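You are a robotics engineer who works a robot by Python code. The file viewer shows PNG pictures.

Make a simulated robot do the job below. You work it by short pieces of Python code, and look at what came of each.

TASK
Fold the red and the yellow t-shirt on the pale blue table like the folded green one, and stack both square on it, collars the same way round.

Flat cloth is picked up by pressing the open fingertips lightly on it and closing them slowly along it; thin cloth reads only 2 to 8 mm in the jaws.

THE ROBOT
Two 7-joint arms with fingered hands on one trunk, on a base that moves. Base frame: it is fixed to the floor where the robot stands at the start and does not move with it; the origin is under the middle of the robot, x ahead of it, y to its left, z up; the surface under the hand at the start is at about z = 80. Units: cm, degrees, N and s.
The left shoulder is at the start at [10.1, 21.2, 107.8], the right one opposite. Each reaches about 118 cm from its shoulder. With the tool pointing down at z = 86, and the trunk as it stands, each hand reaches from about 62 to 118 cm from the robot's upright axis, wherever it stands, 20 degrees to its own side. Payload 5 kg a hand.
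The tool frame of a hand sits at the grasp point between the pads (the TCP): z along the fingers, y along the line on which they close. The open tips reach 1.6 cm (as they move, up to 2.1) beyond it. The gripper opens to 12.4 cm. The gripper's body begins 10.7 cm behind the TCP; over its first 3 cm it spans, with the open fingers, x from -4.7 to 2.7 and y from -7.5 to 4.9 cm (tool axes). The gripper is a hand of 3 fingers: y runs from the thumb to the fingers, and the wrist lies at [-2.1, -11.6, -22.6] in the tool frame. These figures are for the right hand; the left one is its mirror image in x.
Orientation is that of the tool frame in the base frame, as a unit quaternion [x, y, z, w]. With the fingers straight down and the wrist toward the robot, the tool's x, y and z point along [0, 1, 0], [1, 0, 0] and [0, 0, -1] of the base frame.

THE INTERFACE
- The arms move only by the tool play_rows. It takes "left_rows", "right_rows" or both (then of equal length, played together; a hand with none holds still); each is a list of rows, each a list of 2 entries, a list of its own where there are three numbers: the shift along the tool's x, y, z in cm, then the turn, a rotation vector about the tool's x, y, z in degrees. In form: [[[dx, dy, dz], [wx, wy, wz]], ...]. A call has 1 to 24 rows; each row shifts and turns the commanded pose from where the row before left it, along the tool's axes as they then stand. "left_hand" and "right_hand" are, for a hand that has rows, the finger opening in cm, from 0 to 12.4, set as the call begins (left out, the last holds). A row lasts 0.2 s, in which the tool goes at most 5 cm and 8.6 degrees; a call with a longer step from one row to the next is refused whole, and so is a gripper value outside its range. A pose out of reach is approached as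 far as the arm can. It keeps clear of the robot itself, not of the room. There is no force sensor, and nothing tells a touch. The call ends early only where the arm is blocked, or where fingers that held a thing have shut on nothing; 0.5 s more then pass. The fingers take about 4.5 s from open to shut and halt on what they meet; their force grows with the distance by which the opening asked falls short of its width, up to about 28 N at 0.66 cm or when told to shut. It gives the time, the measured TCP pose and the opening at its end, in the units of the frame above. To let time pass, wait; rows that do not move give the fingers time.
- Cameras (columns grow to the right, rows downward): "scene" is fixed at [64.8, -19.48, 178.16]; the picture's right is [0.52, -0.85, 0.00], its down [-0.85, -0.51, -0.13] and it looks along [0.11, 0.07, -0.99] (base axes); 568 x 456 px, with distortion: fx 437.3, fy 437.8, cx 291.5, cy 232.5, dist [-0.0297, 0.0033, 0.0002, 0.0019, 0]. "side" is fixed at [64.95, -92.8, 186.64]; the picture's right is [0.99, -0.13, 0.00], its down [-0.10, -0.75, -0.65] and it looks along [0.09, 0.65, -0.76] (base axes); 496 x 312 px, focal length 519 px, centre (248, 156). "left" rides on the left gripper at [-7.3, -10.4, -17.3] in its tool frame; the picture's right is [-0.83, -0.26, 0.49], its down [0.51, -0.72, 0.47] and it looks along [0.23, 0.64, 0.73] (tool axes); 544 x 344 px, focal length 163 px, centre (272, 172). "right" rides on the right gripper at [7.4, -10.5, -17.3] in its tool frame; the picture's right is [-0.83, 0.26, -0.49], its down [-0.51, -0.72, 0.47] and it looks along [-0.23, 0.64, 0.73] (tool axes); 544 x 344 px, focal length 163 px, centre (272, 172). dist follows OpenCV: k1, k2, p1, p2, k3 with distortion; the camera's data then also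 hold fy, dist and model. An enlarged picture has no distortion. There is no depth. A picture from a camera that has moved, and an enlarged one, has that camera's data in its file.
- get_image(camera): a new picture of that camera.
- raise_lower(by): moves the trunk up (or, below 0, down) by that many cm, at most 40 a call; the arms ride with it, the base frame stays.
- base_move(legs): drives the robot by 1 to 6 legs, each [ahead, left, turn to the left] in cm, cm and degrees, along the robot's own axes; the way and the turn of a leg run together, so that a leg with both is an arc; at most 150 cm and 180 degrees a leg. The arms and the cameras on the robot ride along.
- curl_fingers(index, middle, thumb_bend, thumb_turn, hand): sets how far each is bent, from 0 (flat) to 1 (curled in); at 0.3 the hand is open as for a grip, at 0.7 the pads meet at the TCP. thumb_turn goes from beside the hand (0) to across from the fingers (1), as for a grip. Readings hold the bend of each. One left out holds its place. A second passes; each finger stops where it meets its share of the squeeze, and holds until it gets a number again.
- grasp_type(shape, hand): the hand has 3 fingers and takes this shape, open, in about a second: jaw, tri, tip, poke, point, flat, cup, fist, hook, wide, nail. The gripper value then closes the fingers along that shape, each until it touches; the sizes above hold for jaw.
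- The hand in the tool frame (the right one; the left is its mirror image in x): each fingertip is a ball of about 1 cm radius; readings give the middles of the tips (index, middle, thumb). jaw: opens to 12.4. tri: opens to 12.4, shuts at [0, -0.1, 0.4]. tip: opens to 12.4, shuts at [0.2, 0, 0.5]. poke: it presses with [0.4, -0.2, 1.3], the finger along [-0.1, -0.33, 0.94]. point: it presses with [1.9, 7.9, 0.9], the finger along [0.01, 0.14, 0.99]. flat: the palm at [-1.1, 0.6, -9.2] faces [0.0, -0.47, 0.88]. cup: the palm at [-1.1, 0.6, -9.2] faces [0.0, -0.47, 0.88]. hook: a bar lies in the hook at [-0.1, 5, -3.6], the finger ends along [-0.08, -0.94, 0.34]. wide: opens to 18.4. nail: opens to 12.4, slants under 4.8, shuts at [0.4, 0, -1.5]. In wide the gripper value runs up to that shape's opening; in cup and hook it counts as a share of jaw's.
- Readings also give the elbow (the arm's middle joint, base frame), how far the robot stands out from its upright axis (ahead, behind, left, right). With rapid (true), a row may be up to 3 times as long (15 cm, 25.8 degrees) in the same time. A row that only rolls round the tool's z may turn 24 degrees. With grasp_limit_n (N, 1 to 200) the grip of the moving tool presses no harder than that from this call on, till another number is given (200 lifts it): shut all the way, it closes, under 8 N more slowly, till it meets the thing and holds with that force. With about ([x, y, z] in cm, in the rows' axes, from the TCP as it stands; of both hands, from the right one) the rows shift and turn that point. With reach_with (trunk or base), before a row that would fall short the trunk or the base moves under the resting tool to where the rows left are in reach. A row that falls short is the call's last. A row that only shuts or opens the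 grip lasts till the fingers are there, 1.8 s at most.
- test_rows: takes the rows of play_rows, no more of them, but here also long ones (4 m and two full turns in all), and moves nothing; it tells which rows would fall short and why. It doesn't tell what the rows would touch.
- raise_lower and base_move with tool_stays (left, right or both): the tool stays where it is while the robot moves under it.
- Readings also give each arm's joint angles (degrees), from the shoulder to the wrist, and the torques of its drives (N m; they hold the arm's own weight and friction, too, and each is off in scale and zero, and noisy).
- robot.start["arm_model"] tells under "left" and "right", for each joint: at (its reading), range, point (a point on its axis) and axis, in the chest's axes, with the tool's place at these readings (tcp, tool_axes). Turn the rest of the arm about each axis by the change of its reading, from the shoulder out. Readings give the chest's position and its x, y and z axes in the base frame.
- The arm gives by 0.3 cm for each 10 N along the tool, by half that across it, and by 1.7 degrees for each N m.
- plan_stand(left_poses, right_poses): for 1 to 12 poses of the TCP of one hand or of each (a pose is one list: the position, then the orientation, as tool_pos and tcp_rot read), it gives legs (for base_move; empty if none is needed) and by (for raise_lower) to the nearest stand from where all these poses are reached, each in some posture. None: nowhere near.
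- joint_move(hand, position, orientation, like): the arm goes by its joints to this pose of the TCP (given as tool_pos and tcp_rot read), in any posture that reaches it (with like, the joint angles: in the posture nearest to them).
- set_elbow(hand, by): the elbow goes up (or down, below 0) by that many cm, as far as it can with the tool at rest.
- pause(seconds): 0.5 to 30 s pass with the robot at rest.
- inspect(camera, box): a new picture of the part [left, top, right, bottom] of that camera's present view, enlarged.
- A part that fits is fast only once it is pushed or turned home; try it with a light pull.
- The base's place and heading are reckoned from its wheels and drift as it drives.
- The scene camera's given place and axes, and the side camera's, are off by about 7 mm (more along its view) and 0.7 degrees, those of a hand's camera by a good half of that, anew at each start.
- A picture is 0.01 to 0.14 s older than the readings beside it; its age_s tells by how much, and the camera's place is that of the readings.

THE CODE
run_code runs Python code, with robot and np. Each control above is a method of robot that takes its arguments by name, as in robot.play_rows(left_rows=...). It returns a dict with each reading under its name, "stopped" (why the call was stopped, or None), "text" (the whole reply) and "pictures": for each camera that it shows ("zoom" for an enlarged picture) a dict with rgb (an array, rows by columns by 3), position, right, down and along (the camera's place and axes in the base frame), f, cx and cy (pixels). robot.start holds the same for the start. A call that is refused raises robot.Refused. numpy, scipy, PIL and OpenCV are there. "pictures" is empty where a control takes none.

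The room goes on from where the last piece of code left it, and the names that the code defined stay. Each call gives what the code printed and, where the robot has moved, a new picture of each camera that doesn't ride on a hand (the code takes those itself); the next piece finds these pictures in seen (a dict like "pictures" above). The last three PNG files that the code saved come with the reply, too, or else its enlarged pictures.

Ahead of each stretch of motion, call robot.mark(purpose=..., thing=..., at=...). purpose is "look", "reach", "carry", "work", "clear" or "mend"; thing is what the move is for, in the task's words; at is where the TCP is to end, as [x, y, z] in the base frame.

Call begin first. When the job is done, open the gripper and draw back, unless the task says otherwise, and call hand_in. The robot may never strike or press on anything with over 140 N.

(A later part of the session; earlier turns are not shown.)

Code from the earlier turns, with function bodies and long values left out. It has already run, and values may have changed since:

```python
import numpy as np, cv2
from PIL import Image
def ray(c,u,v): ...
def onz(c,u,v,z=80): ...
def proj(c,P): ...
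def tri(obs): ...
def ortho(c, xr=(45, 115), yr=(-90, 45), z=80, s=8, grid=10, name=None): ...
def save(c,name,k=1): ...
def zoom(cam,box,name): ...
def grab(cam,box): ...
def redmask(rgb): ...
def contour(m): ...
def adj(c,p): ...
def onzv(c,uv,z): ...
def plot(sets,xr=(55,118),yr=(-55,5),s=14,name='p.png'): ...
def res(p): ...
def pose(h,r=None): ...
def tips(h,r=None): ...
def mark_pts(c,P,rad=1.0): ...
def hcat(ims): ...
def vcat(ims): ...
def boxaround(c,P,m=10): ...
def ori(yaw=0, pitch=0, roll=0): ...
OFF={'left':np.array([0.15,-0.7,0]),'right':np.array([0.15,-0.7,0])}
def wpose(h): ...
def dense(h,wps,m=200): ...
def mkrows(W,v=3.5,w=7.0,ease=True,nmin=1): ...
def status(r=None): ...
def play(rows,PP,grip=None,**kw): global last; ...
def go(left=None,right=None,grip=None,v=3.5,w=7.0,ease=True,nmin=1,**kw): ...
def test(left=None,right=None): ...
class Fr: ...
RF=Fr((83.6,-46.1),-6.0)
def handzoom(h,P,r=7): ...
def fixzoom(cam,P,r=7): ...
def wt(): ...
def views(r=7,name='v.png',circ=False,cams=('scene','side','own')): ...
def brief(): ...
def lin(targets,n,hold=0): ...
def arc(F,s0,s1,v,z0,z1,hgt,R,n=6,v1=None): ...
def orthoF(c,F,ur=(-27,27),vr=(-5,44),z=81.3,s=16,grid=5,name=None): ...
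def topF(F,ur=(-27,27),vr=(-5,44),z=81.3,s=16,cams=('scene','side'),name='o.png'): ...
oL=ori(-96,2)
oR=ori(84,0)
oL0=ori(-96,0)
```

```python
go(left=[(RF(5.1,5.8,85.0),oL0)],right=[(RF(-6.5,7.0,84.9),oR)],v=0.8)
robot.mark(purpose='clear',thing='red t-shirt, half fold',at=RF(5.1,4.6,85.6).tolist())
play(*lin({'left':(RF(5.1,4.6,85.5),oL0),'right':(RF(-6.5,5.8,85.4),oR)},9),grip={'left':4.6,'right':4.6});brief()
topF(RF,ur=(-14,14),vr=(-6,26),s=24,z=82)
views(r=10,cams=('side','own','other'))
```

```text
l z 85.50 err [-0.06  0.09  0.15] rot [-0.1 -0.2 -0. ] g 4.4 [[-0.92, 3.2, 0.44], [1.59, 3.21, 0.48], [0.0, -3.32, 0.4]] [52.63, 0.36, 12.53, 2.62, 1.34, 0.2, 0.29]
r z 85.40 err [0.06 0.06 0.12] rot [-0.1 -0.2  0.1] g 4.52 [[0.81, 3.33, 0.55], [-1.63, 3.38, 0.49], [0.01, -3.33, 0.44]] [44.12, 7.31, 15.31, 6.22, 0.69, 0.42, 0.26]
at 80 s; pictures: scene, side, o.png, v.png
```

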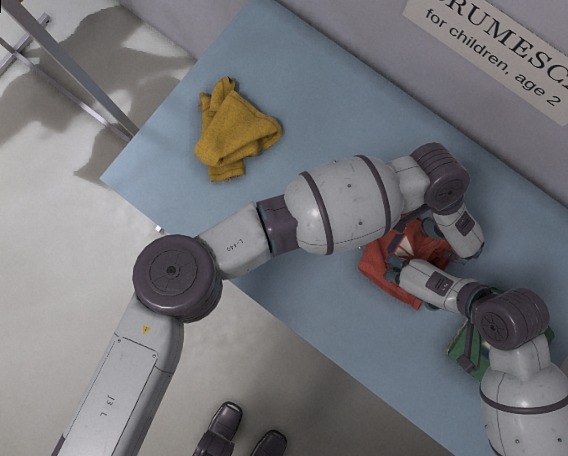

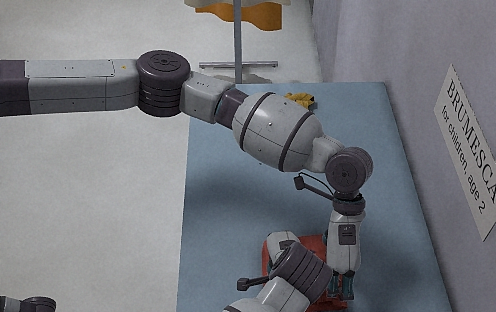

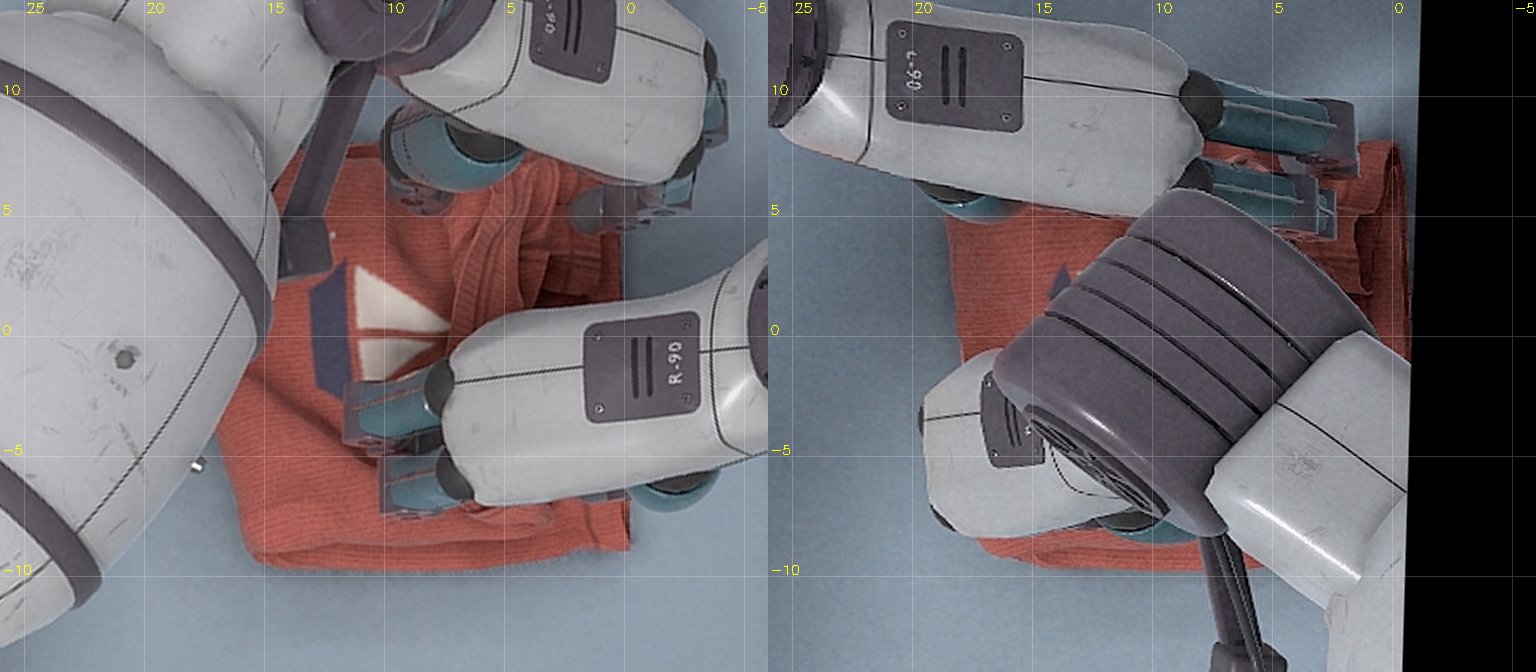

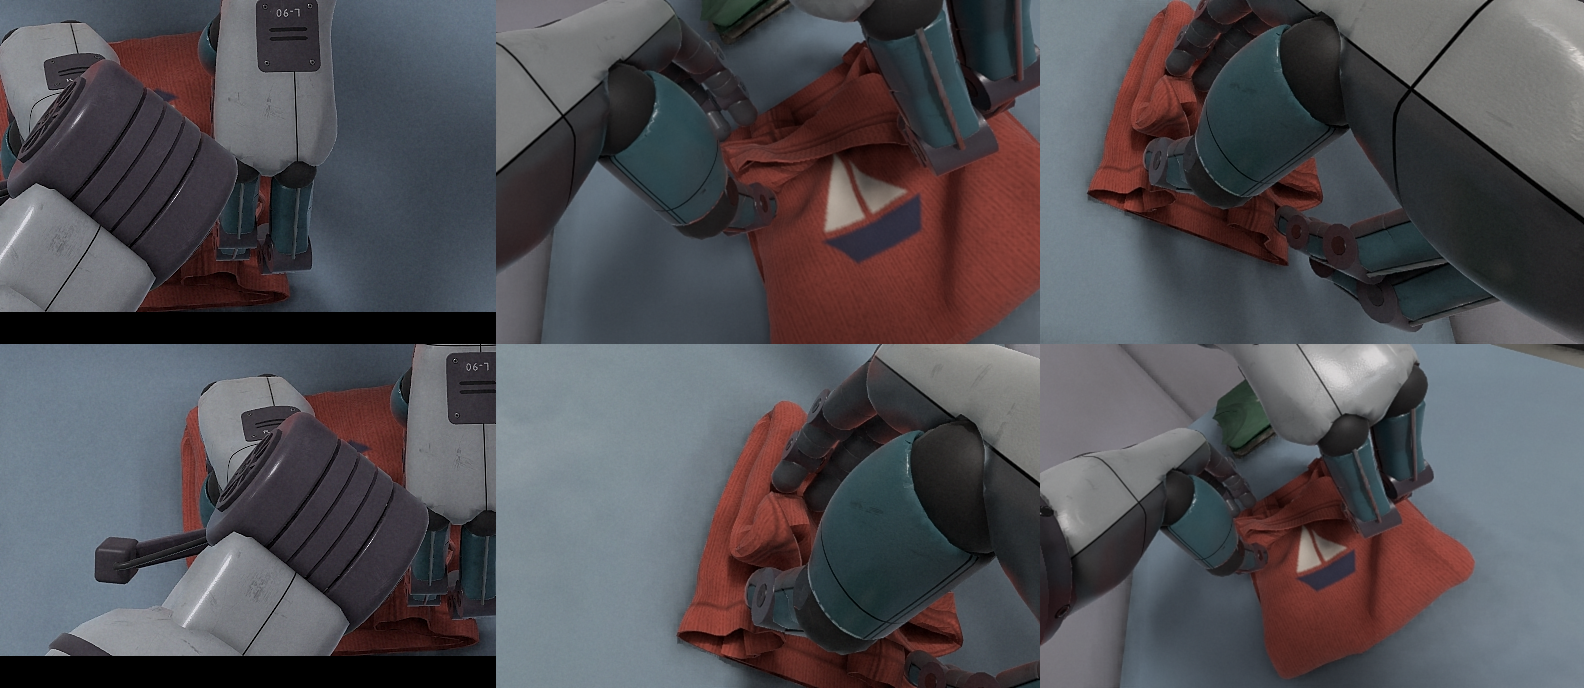

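```python
cs=fixzoom('scene',RF(0,8,82),9);cl=handzoom('left',RF(0,8,82),7)
Image.fromarray(hcat([cv2.resize(cs['rgb'],None,fx=1.5,fy=1.5),cv2.resize(cl['rgb'],None,fx=1.5,fy=1.5)])).save('a.png');print(cs['rgb'].shape,cl['rgb'].shape)
```

```text
(453, 568, 3) (344, 544, 3)
at 80 s; pictures: a.png
```

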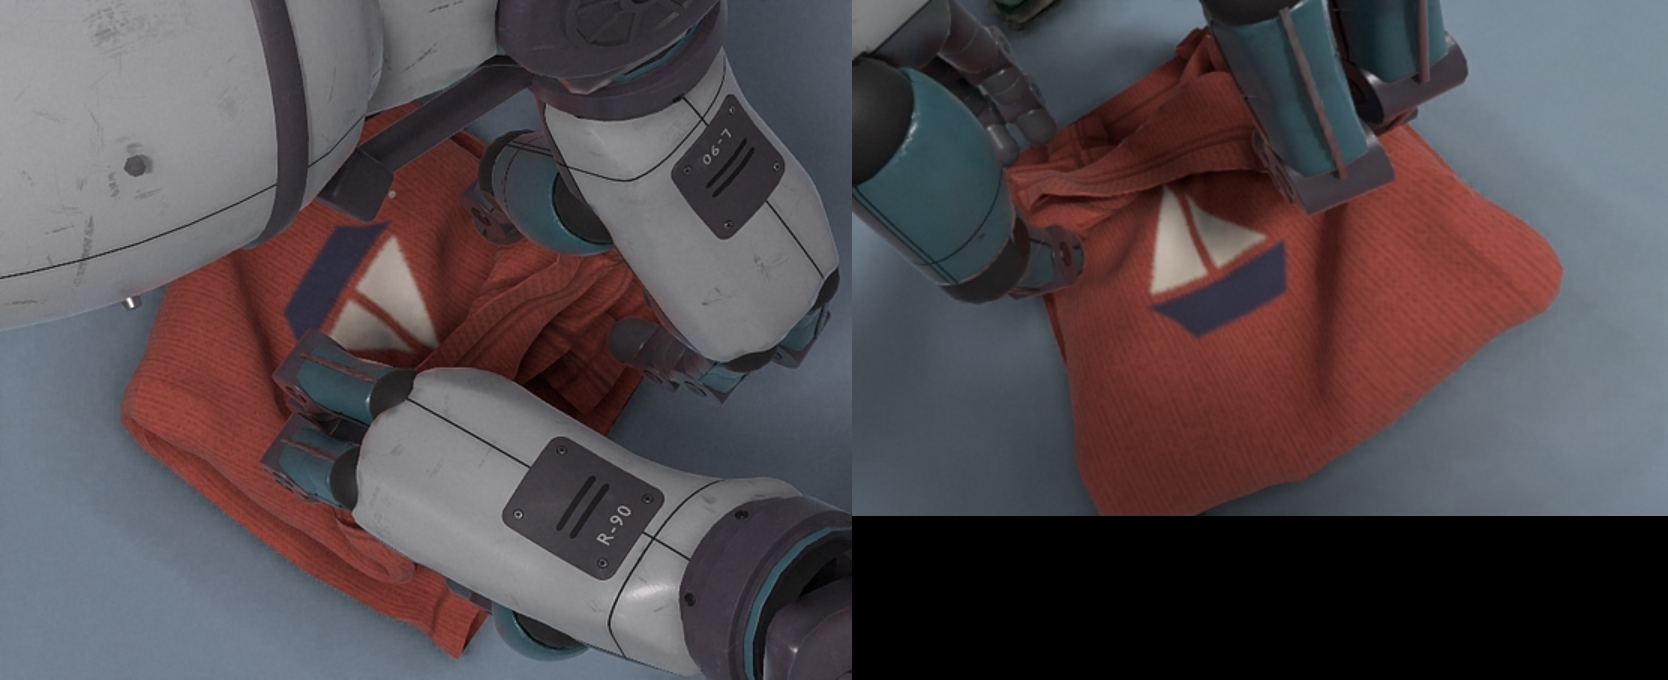

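```python
def T2(a,b):
    P,e=tri([(cs,a[0]/1.5,a[1]/1.5),(cl,(b[0]-852)/1.5,b[1]/1.5)]);return np.round(RF.inv(P),1),round(P[2],2),e
print('sail corner',T2((392,236),(1151,295)));print('hull',T2((387,223),(1151,308)));print('hull2',T2((336,227),(1195,337)));print('mast foot',T2((352,293),(1212,272)))
print('sail top/edge',T2((440,343),(1168,188)));print('collar tip',T2((500,250),(1030,212)));print('crease corner',T2((124,410),(1560,272)))
```

```text
sail corner (array([-0.1, 12.8]), np.float64(93.97), [array([ 1. , -1.1]), array([ 2.5, -0.7])])
hull (array([-0.4, 13.5]), np.float64(96.01), [array([-0.1,  0.1]), array([-0.4,  0.1])])
hull2 (array([-1.2, 14.4]), np.float64(95.84), [array([10.2, -1.2]), array([25.9, 13.8])])
mast foot (array([-0.8, 11.5]), np.float64(87.4), [array([ 8.1, -1.3]), array([9.8, 4.1])])
sail top/edge (array([-0.5,  8.1]), np.float64(87.29), [array([ 1.9, -1.1]), array([2.2, 0. ])])
collar tip (array([2.1, 9.5]), np.float64(93.09), [array([ 0.9, -3.9]), array([ 3.9, -3.9])])
crease corner (array([-9.1, 14.8]), np.float64(82.74), [array([10.3,  8.8]), array([15.2, 18. ])])
at 80 s; pictures: none, as the robot has not moved
```

```python
robot.mark(purpose='work',thing='red t-shirt, smooth the collar',at=RF(5.1,-3,84.3).tolist())
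go(left=[(RF(5.1,3.8,84.6),oL0),(RF(5.1,0.5,84.3),oL0),(RF(5.1,-2.6,84.1),oL0)],right=[(RF(-6.5,5.0,84.7),oR),(RF(-6.5,1.2,84.3),oR),(RF(-6.5,-2.2,84.1),oR)],v=0.9);status()
topF(RF,ur=(-14,14),vr=(-8,24),s=24,z=83)
views(r=10,cams=('side','own','other'))
```

```text
left world [ 88.34 -49.12  84.27] err [-0.06  0.1   0.17] 0.3deg grip 4.4 q [105.2, 8.6, -83.9, 51.4, 109.4, -64.4, -61.6] elb [58.11, -11.01, 111.53]
    tips [[87.09, -52.21, 83.84], [89.59, -52.48, 83.79], [88.68, -45.82, 83.86]] tau [51.86, -1.35, 12.04, 2.64, 1.38, 0.16, 0.21]
right world [ 76.97 -47.54  84.23] err [0.06 0.07 0.13] 0.2deg grip 4.52 q [80.1, 39.9, -51.9, 92.8, 87.4, -74.2, -45.4] elb [42.3, -85.4, 99.89]
    tips [[76.51, -44.14, 83.69], [78.94, -44.35, 83.75], [76.62, -50.85, 83.78]] tau [42.2, 11.57, 15.59, 7.27, 0.43, 0.3, 0.22]
at 83 s; pictures: scene, side, o.png, v.png
```

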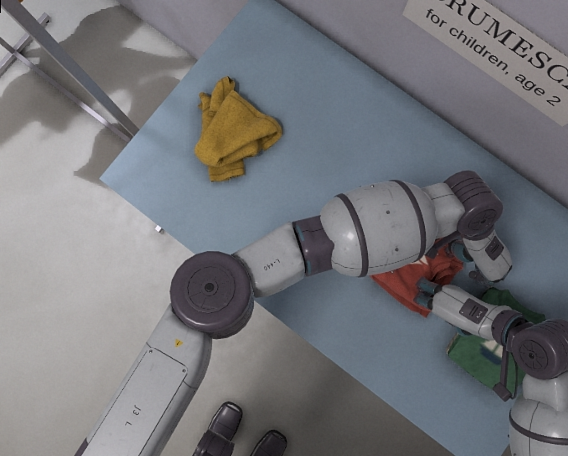

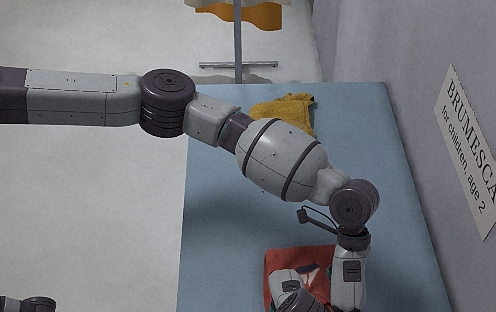

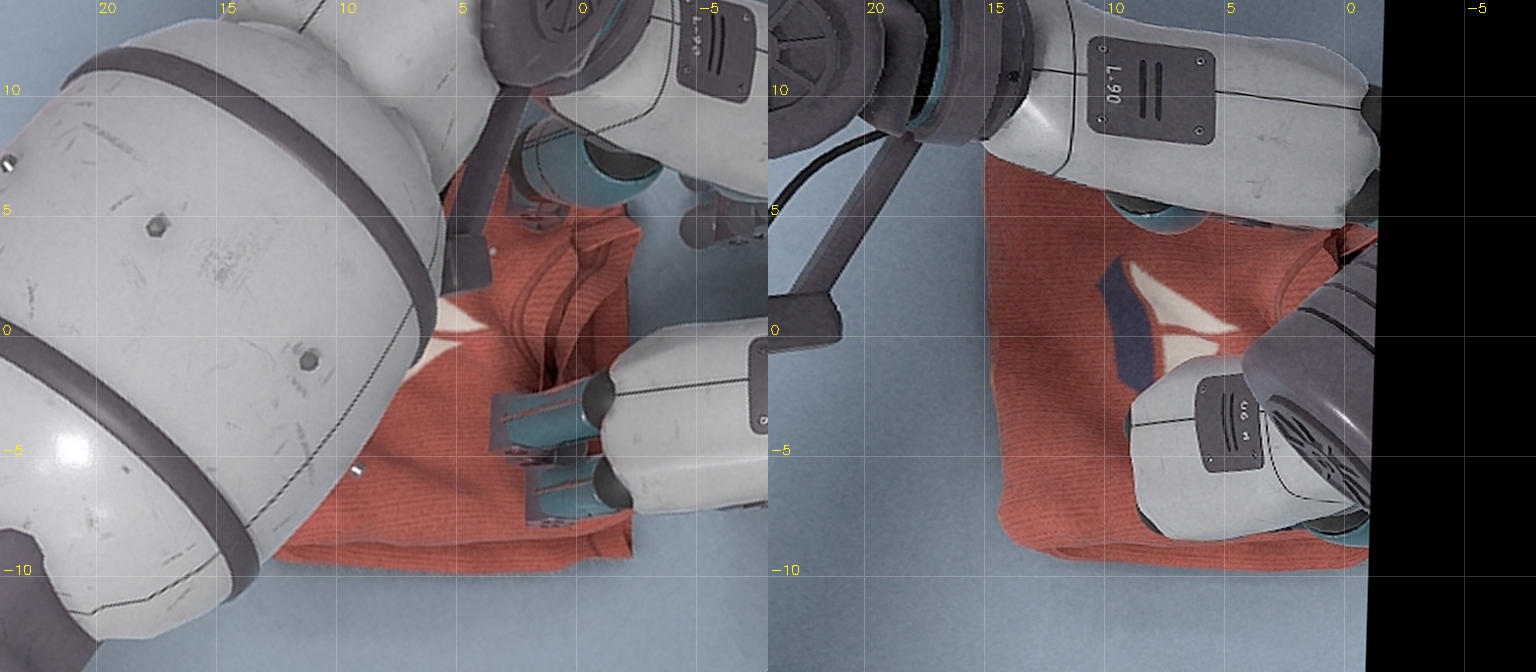

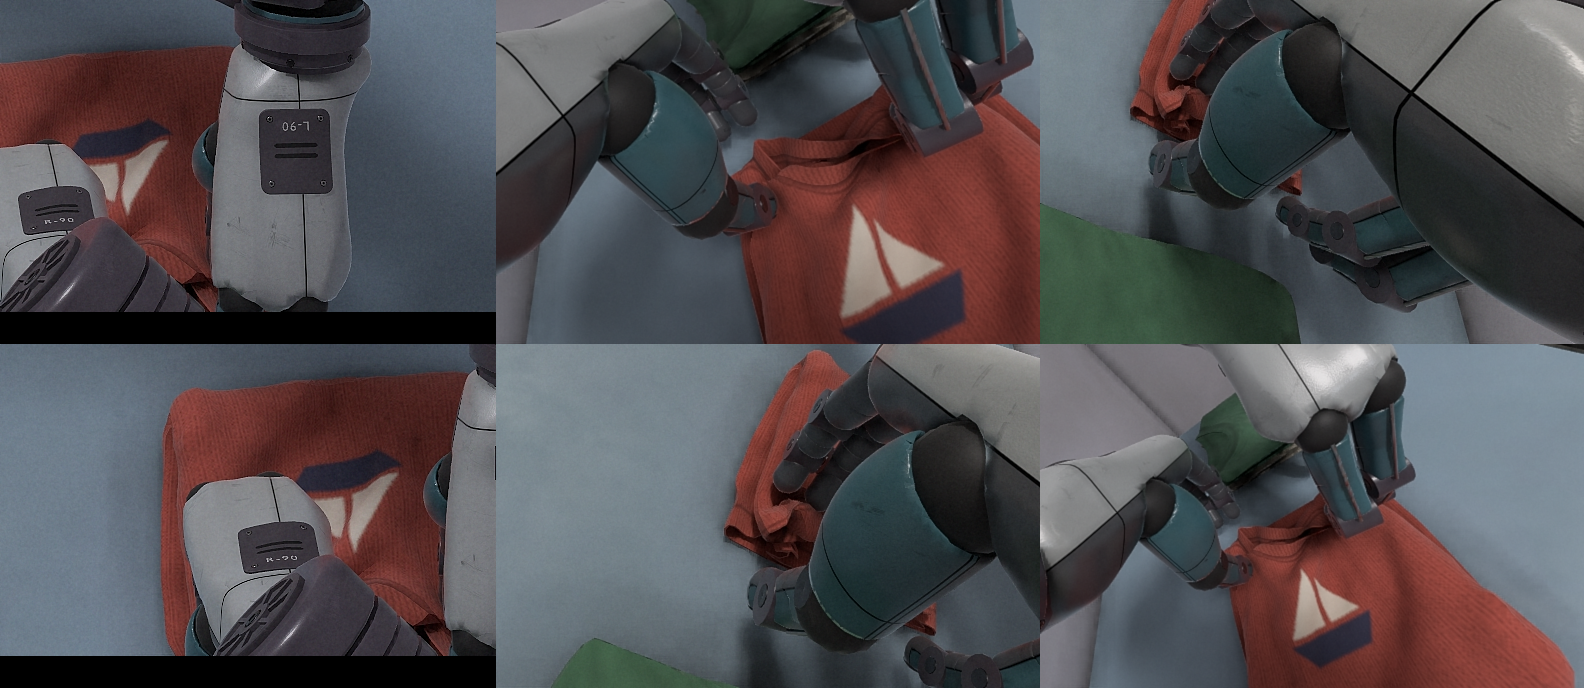

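```python
robot.mark(purpose='clear',thing='red t-shirt',at=RF(2,22,92).tolist())
go(left=[(RF(5.1,-2.6,88),oL0),(RF(4.5,6,92),oL0),(RF(3,22,92),oL0)],right=[(RF(-6.5,-2.2,88),oR),(RF(-8,-3,90.5),oR),(RF(-11,-5,92),oR)],v=3.2);status()
topF(RF,ur=(-14,14),vr=(-8,24),s=24,z=83)
cs=fixzoom('scene',RF(0,7,82),10);cl=handzoom('left',RF(0,7,82),10);cr=handzoom('right',RF(0,7,82),10);cd=fixzoom('side',RF(0,7,82),10)
Image.fromarray(vcat([hcat([cs['rgb'],cd['rgb']]),hcat([cl['rgb'],cr['rgb']])])).save('a.png')
```

```text
left world [ 88.84 -24.42  92.18] err [-0.04  0.11  0.18] 0.2deg grip 4.4 q [108.6, 31.2, -80.7, 64.1, 114.5, -74.2, -68.1] elb [53.9, 7.11, 115.3]
    tips [[87.59, -27.51, 91.74], [90.09, -27.78, 91.71], [89.19, -21.12, 91.77]] tau [50.91, 1.59, 13.65, 1.71, 1.36, -0.04, 0.29]
right world [ 72.26 -49.89  92.12] err [0.12 0.03 0.12] 0.2deg grip 4.52 q [82.0, 46.3, -49.1, 103.3, 91.3, -77.6, -38.8] elb [40.31, -89.61, 103.19]
    tips [[71.81, -46.49, 91.57], [74.24, -46.7, 91.64], [71.9, -53.2, 91.68]] tau [39.32, 13.06, 17.11, 4.8, 0.59, 0.38, 0.13]
at 86 s; pictures: scene, side, o.png, a.png
```

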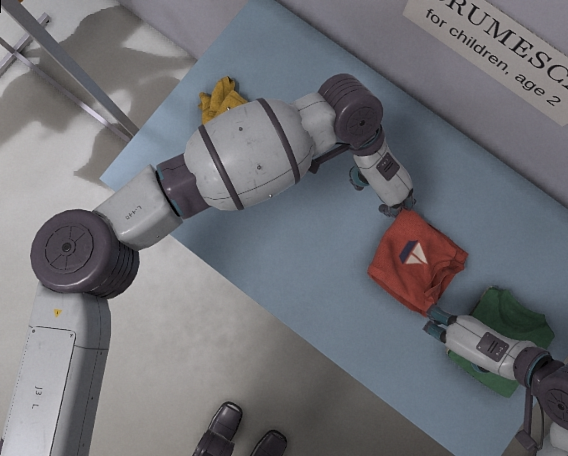

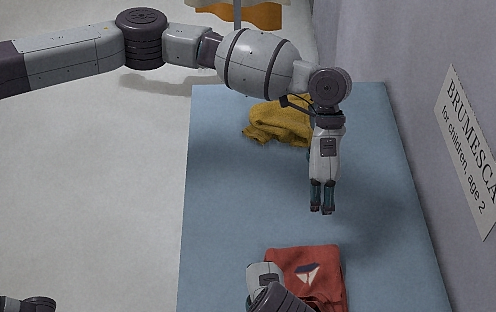

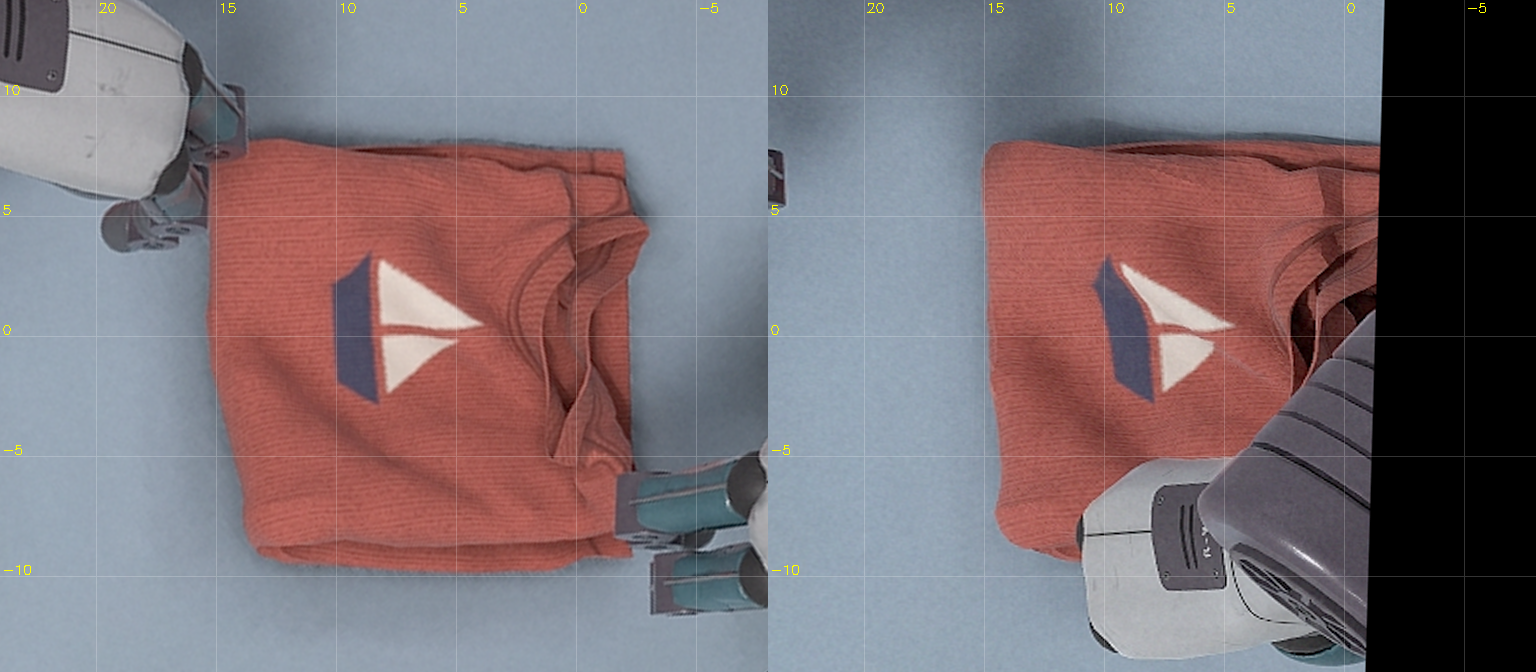

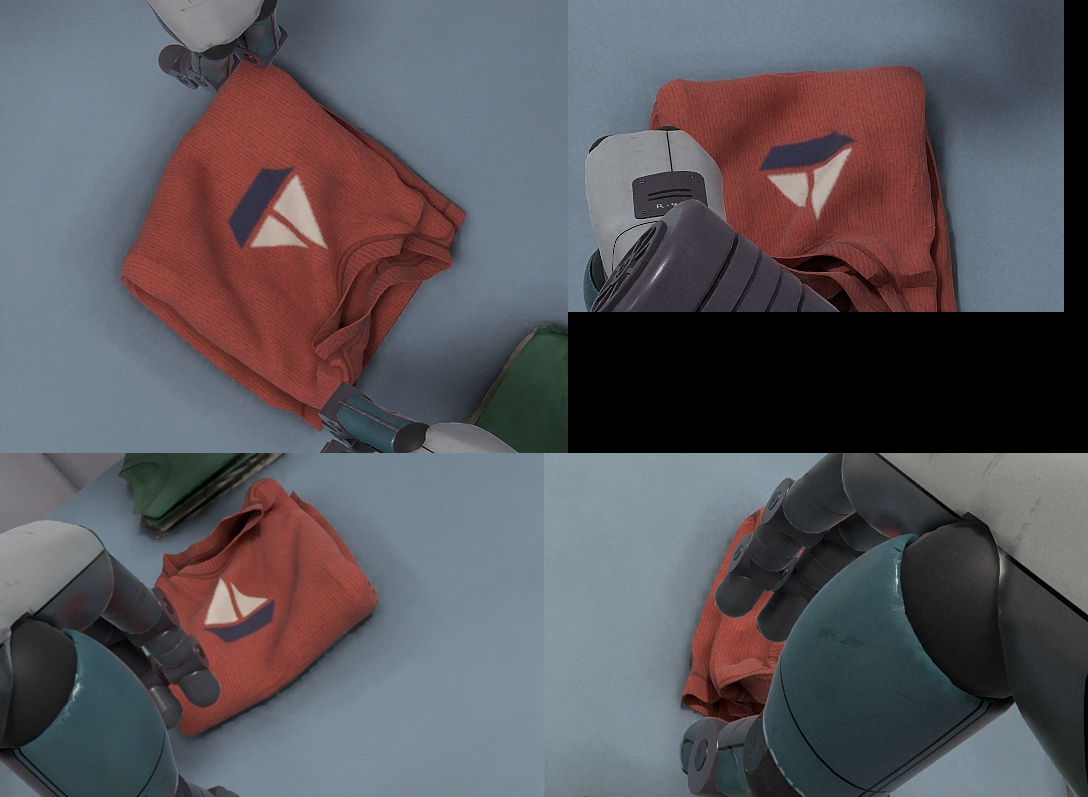

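```python
oP=ori(-96,4)
robot.mark(purpose='reach',thing='folded red t-shirt, at its crease',at=RF(-0.5,13.3,82.3).tolist())
go(left=[(RF(1,16.5,90),oP),(RF(-0.5,13.6,87.5),oP),(RF(-0.5,13.4,85.5),oP)],right=[([67,-62,97],ori(60)),([63,-77,100],ori(25)),([62,-86,100],ori(0))],grip={'left':5.0},v=3.6)
go(left=[(RF(-0.5,13.4,82.3),oP)],v=0.8);status();brief()
views(r=9,cams=('scene','side','own'))
```

```text
left world [ 84.43 -32.65  82.66] err [-0.07  0.07  0.36] 0.3deg grip 4.84 q [100.8, 29.0, -81.4, 69.6, 112.7, -63.7, -65.8] elb [53.3, 5.48, 109.39]
    tips [[83.11, -36.01, 82.41], [85.66, -36.26, 82.45], [84.85, -29.19, 82.02]] tau [45.89, 3.0, 12.82, 2.93, 0.99, -0.03, 0.29]
right world [ 62.06 -85.95 100.19] err [0.06 0.05 0.19] 0.4deg grip 4.52 q [65.4, 99.6, -41.4, 122.3, 74.2, -49.9, 33.8] elb [9.4, -104.19, 128.19]
    tips [[65.39, -85.14, 99.64], [65.44, -87.58, 99.72], [58.73, -85.94, 99.74]] tau [15.03, 32.05, 17.08, -2.46, -0.84, 0.71, 0.27]
l z 82.30 err [-0.07  0.07  0.36] rot [-0.1 -0.2 -0. ] g 4.84 [[-0.96, 3.45, 0.5], [1.6, 3.44, 0.45], [0.06, -3.52, 0.39]] [45.89, 3.0, 12.82, 2.93, 0.99, -0.03, 0.29]
r z 100.00 err [0.06 0.05 0.19] rot [-0.2 -0.3  0. ] g 4.52 [[0.81, 3.33, 0.55], [-1.63, 3.38, 0.49], [0.01, -3.33, 0.44]] [15.03, 32.05, 17.08, -2.46, -0.84, 0.71, 0.27]
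side right no view
at 91 s; pictures: scene, side, v.png
```

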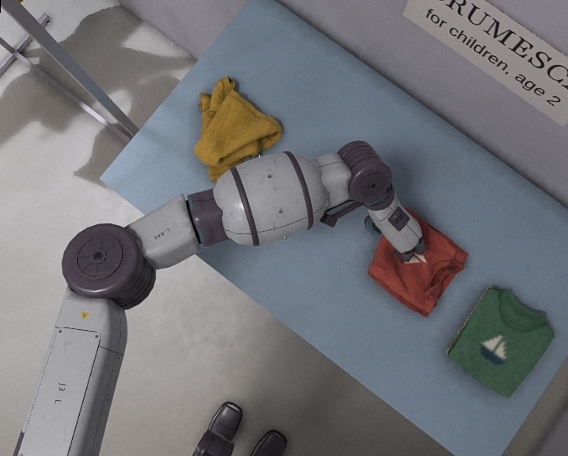

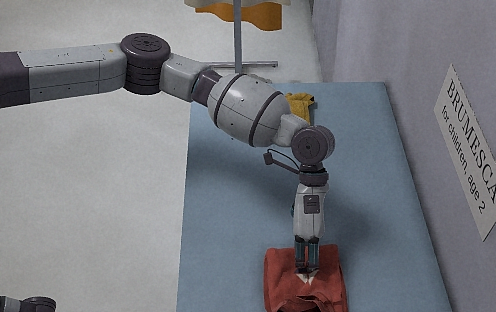

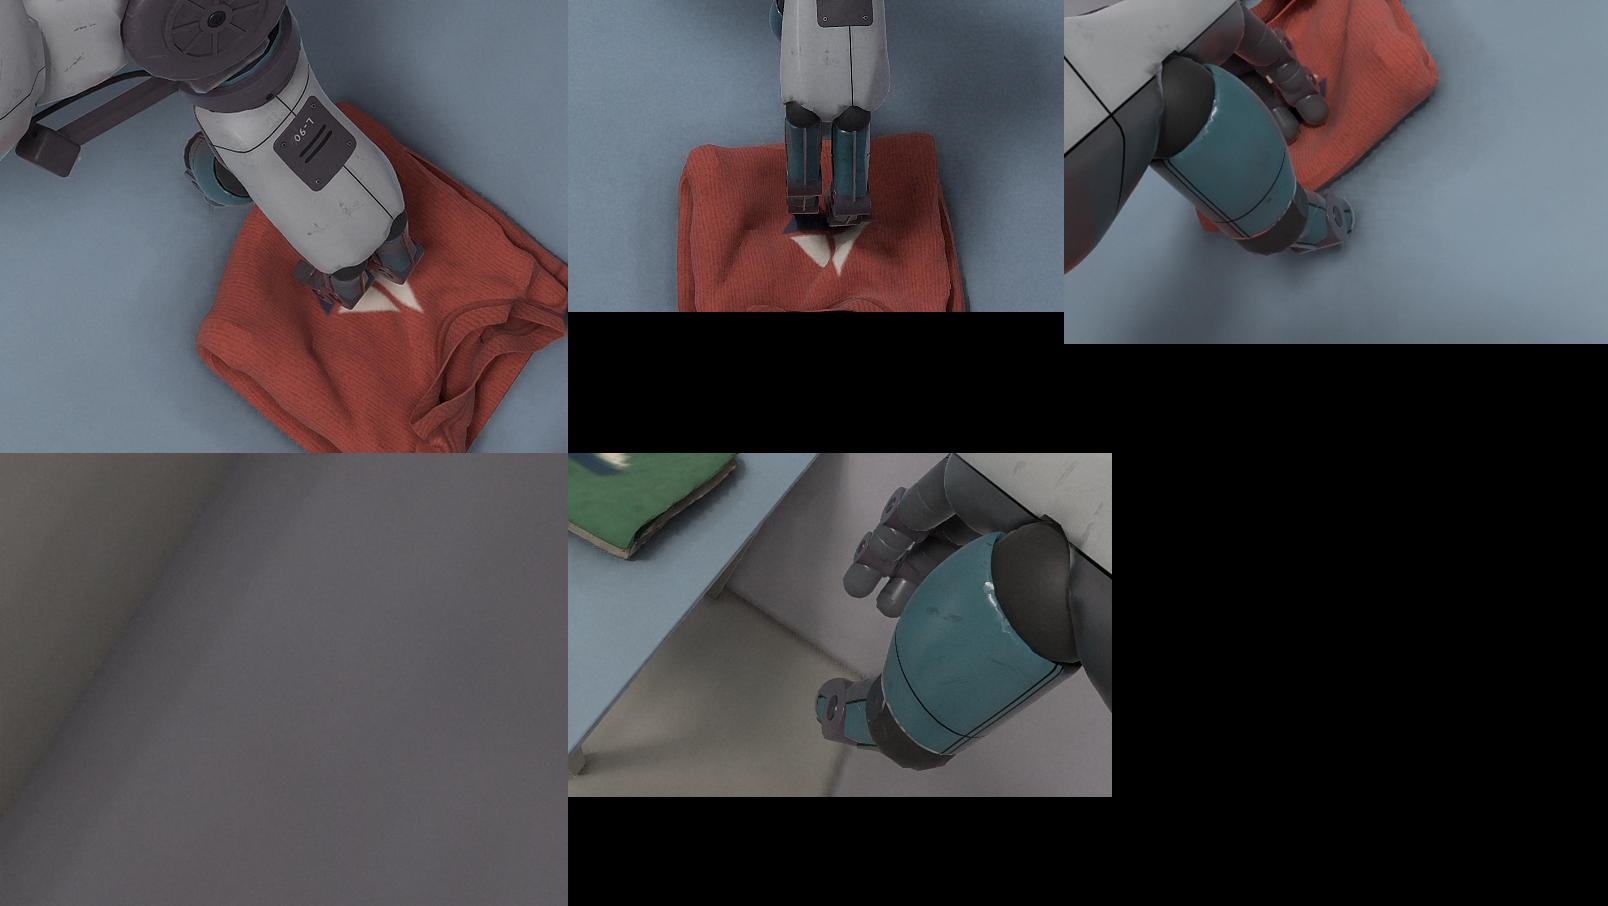

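```python
play(*lin({'left':(RF(-0.5,11.4,82.2),oP)},9,hold=2),grip={'left':0});brief()
def look(P,r=10,name='a.png',cams=('scene','side','left','right')):
    ims=[];V={}
    for cam in cams:
        try:
            c=fixzoom(cam,P,r) if cam in('scene','side') else handzoom(cam,P,r);V[cam]=c;ims.append(c['rgb'])
        except Exception as e: print(cam,'no view')
    Image.fromarray(vcat([hcat(ims[i:i+2]) for i in range(0,len(ims),2)])).save(name);return V
look(RF(0,7,82),name='a0.png')
robot.mark(purpose='carry',thing='folded red t-shirt',at=[74,-63,87])
go(left=[(RF(-0.5,11.0,85),oP),(RF(-0.5,8.5,90),ori(-96,8))],v=1.6);brief()
look(RF(0,7,85));
```

```text
l z 82.20 err [-0.    0.    0.49] rot [-0.1 -0.1 -0.2] g 0.0 [[-1.0, 0.6, 0.56], [1.52, 0.54, 0.44], [-0.03, -1.29, 0.4]] [44.8, 2.54, 11.3, 2.04, 0.66, -0.53, 0.23]
r z 100.00 err [0.04 0.06 0.19] rot [-0.2 -0.2 -0.2] g 4.52 [[0.81, 3.33, 0.55], [-1.63, 3.38, 0.49], [0.01, -3.33, 0.44]] [16.25, 32.31, 16.3, -2.36, -0.73, 0.52, 0.23]
l z 90.00 err [-0.    0.06  0.21] rot [-0.1 -0.3 -0.2] g 0.0 [[-1.0, 0.6, 0.56], [1.59, 0.43, 0.34], [-0.09, -1.22, 0.41]] [49.13, 1.1, 15.12, 2.63, 1.57, 0.22, 0.24]
r z 100.00 err [0.1  0.05 0.17] rot [-0.2 -0.2 -0.2] g 4.52 [[0.81, 3.33, 0.55], [-1.63, 3.38, 0.49], [0.01, -3.33, 0.44]] [15.57, 32.6, 16.94, -1.85, -0.66, 0.65, 0.19]
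at 98 s; pictures: scene, side, a0.png, a.png
```

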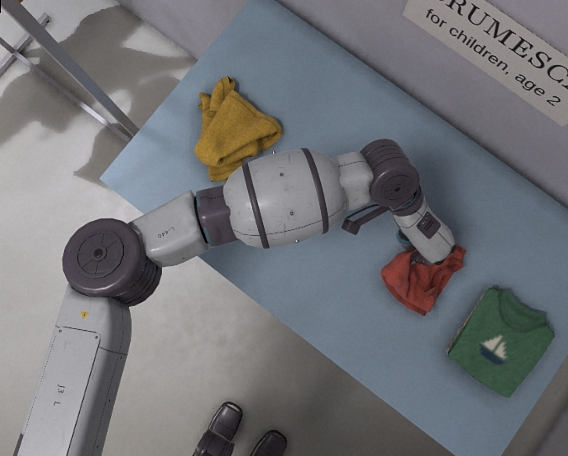

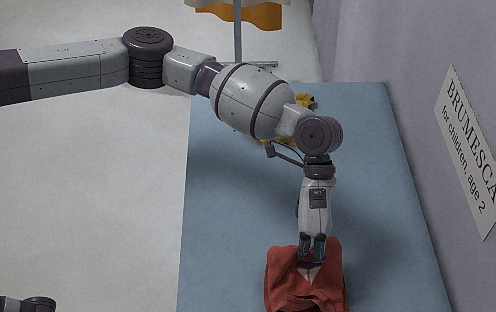

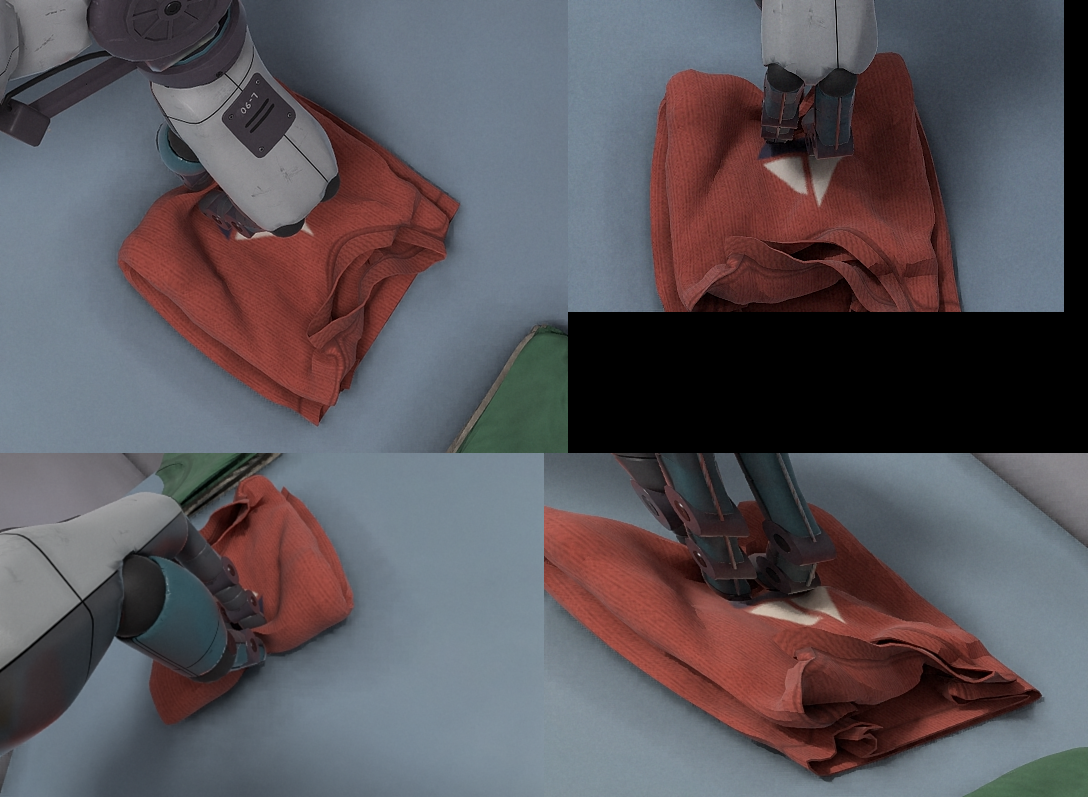

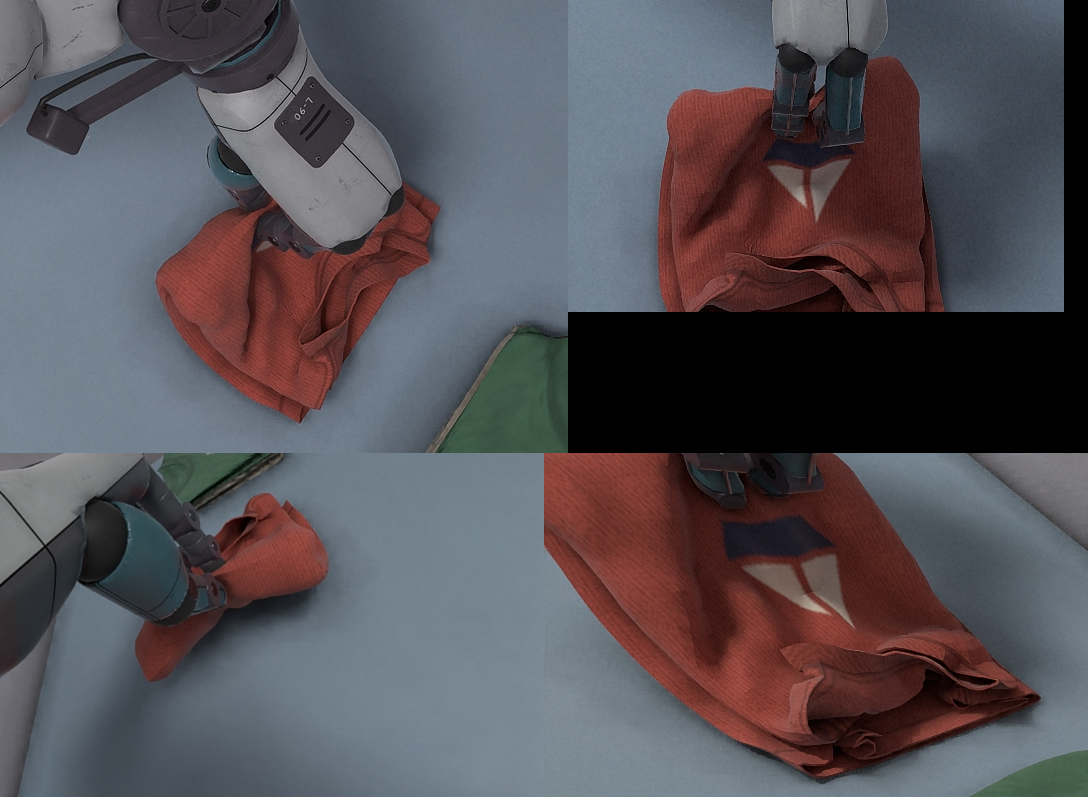

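```python
GF=Fr((78.4,-63.4),-5.0)
go(left=[(RF(-0.5,4.5,96),ori(-96,12)),(RF(-0.5,1,101.5),ori(-88,15)),([84.5,-55,102.5],ori(-45,15)),(GF(6,0,101.5),ori(-5,15))],v=2.2,w=5.5);status()
V=look(GF(6,0,92),r=12)
```

```text
left world [ 84.38 -63.91 101.65] err [0.   0.01 0.15] 0.3deg grip 0.0 q [119.9, 0.5, -93.7, 83.0, 39.6, -78.5, 85.4] elb [59.3, -17.81, 123.01]
    tips [[85.06, -65.0, 101.16], [85.11, -62.34, 101.42], [83.36, -63.75, 100.94]] tau [47.36, 0.35, 15.86, -1.51, -1.29, -0.12, 0.25]
right world [ 62.11 -85.94 100.21] err [0.11 0.06 0.21] 0.4deg grip 4.52 q [67.0, 99.3, -42.6, 122.3, 74.2, -50.4, 33.6] elb [9.39, -104.21, 127.9]
    tips [[65.44, -85.12, 99.66], [65.5, -87.56, 99.74], [58.78, -85.94, 99.76]] tau [15.64, 31.49, 17.51, -1.91, -0.84, 0.72, 0.12]
at 105 s; pictures: scene, side, a.png
```

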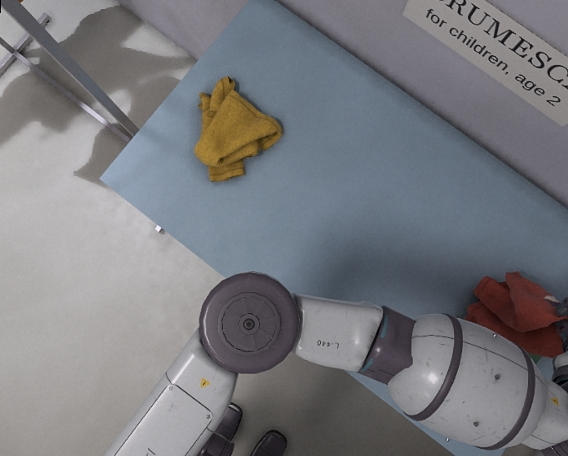

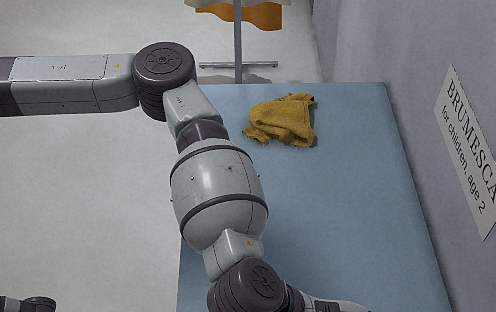

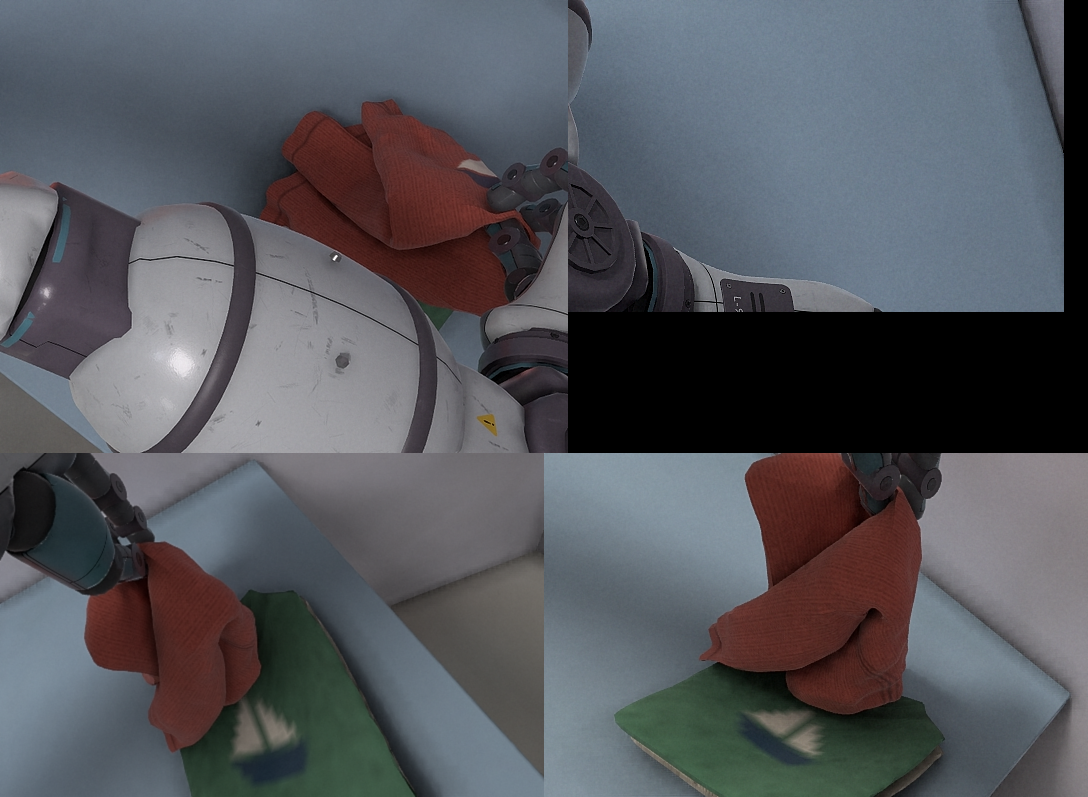

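```python
def bright(a,g=0.7): return np.clip(255*(a/255.)**g*1.15,0,255).astype(np.uint8)
pr=robot.get_image(camera='right')['pictures']['right'];pl=robot.get_image(camera='left')['pictures']['left']
pts=[GF(u,v,z) for u in(-3,13) for v in(-10,10) for z in(84,104)]
a=grab('right',boxaround(pr,[p+OFF['right'] for p in pts],0));b=grab('left',boxaround(pl,[p+OFF['left'] for p in pts],0));c=grab('scene',[455,260,568,370])
up=lambda x,k=1.6: cv2.resize(bright(x),None,fx=k,fy=k,interpolation=cv2.INTER_CUBIC)
Image.fromarray(vcat([hcat([up(a['rgb']),up(b['rgb'])]),hcat([up(c['rgb'],1.3),up(pr['rgb'])])])).save('a.png')
```

```text
at 105 s; pictures: a.png
```

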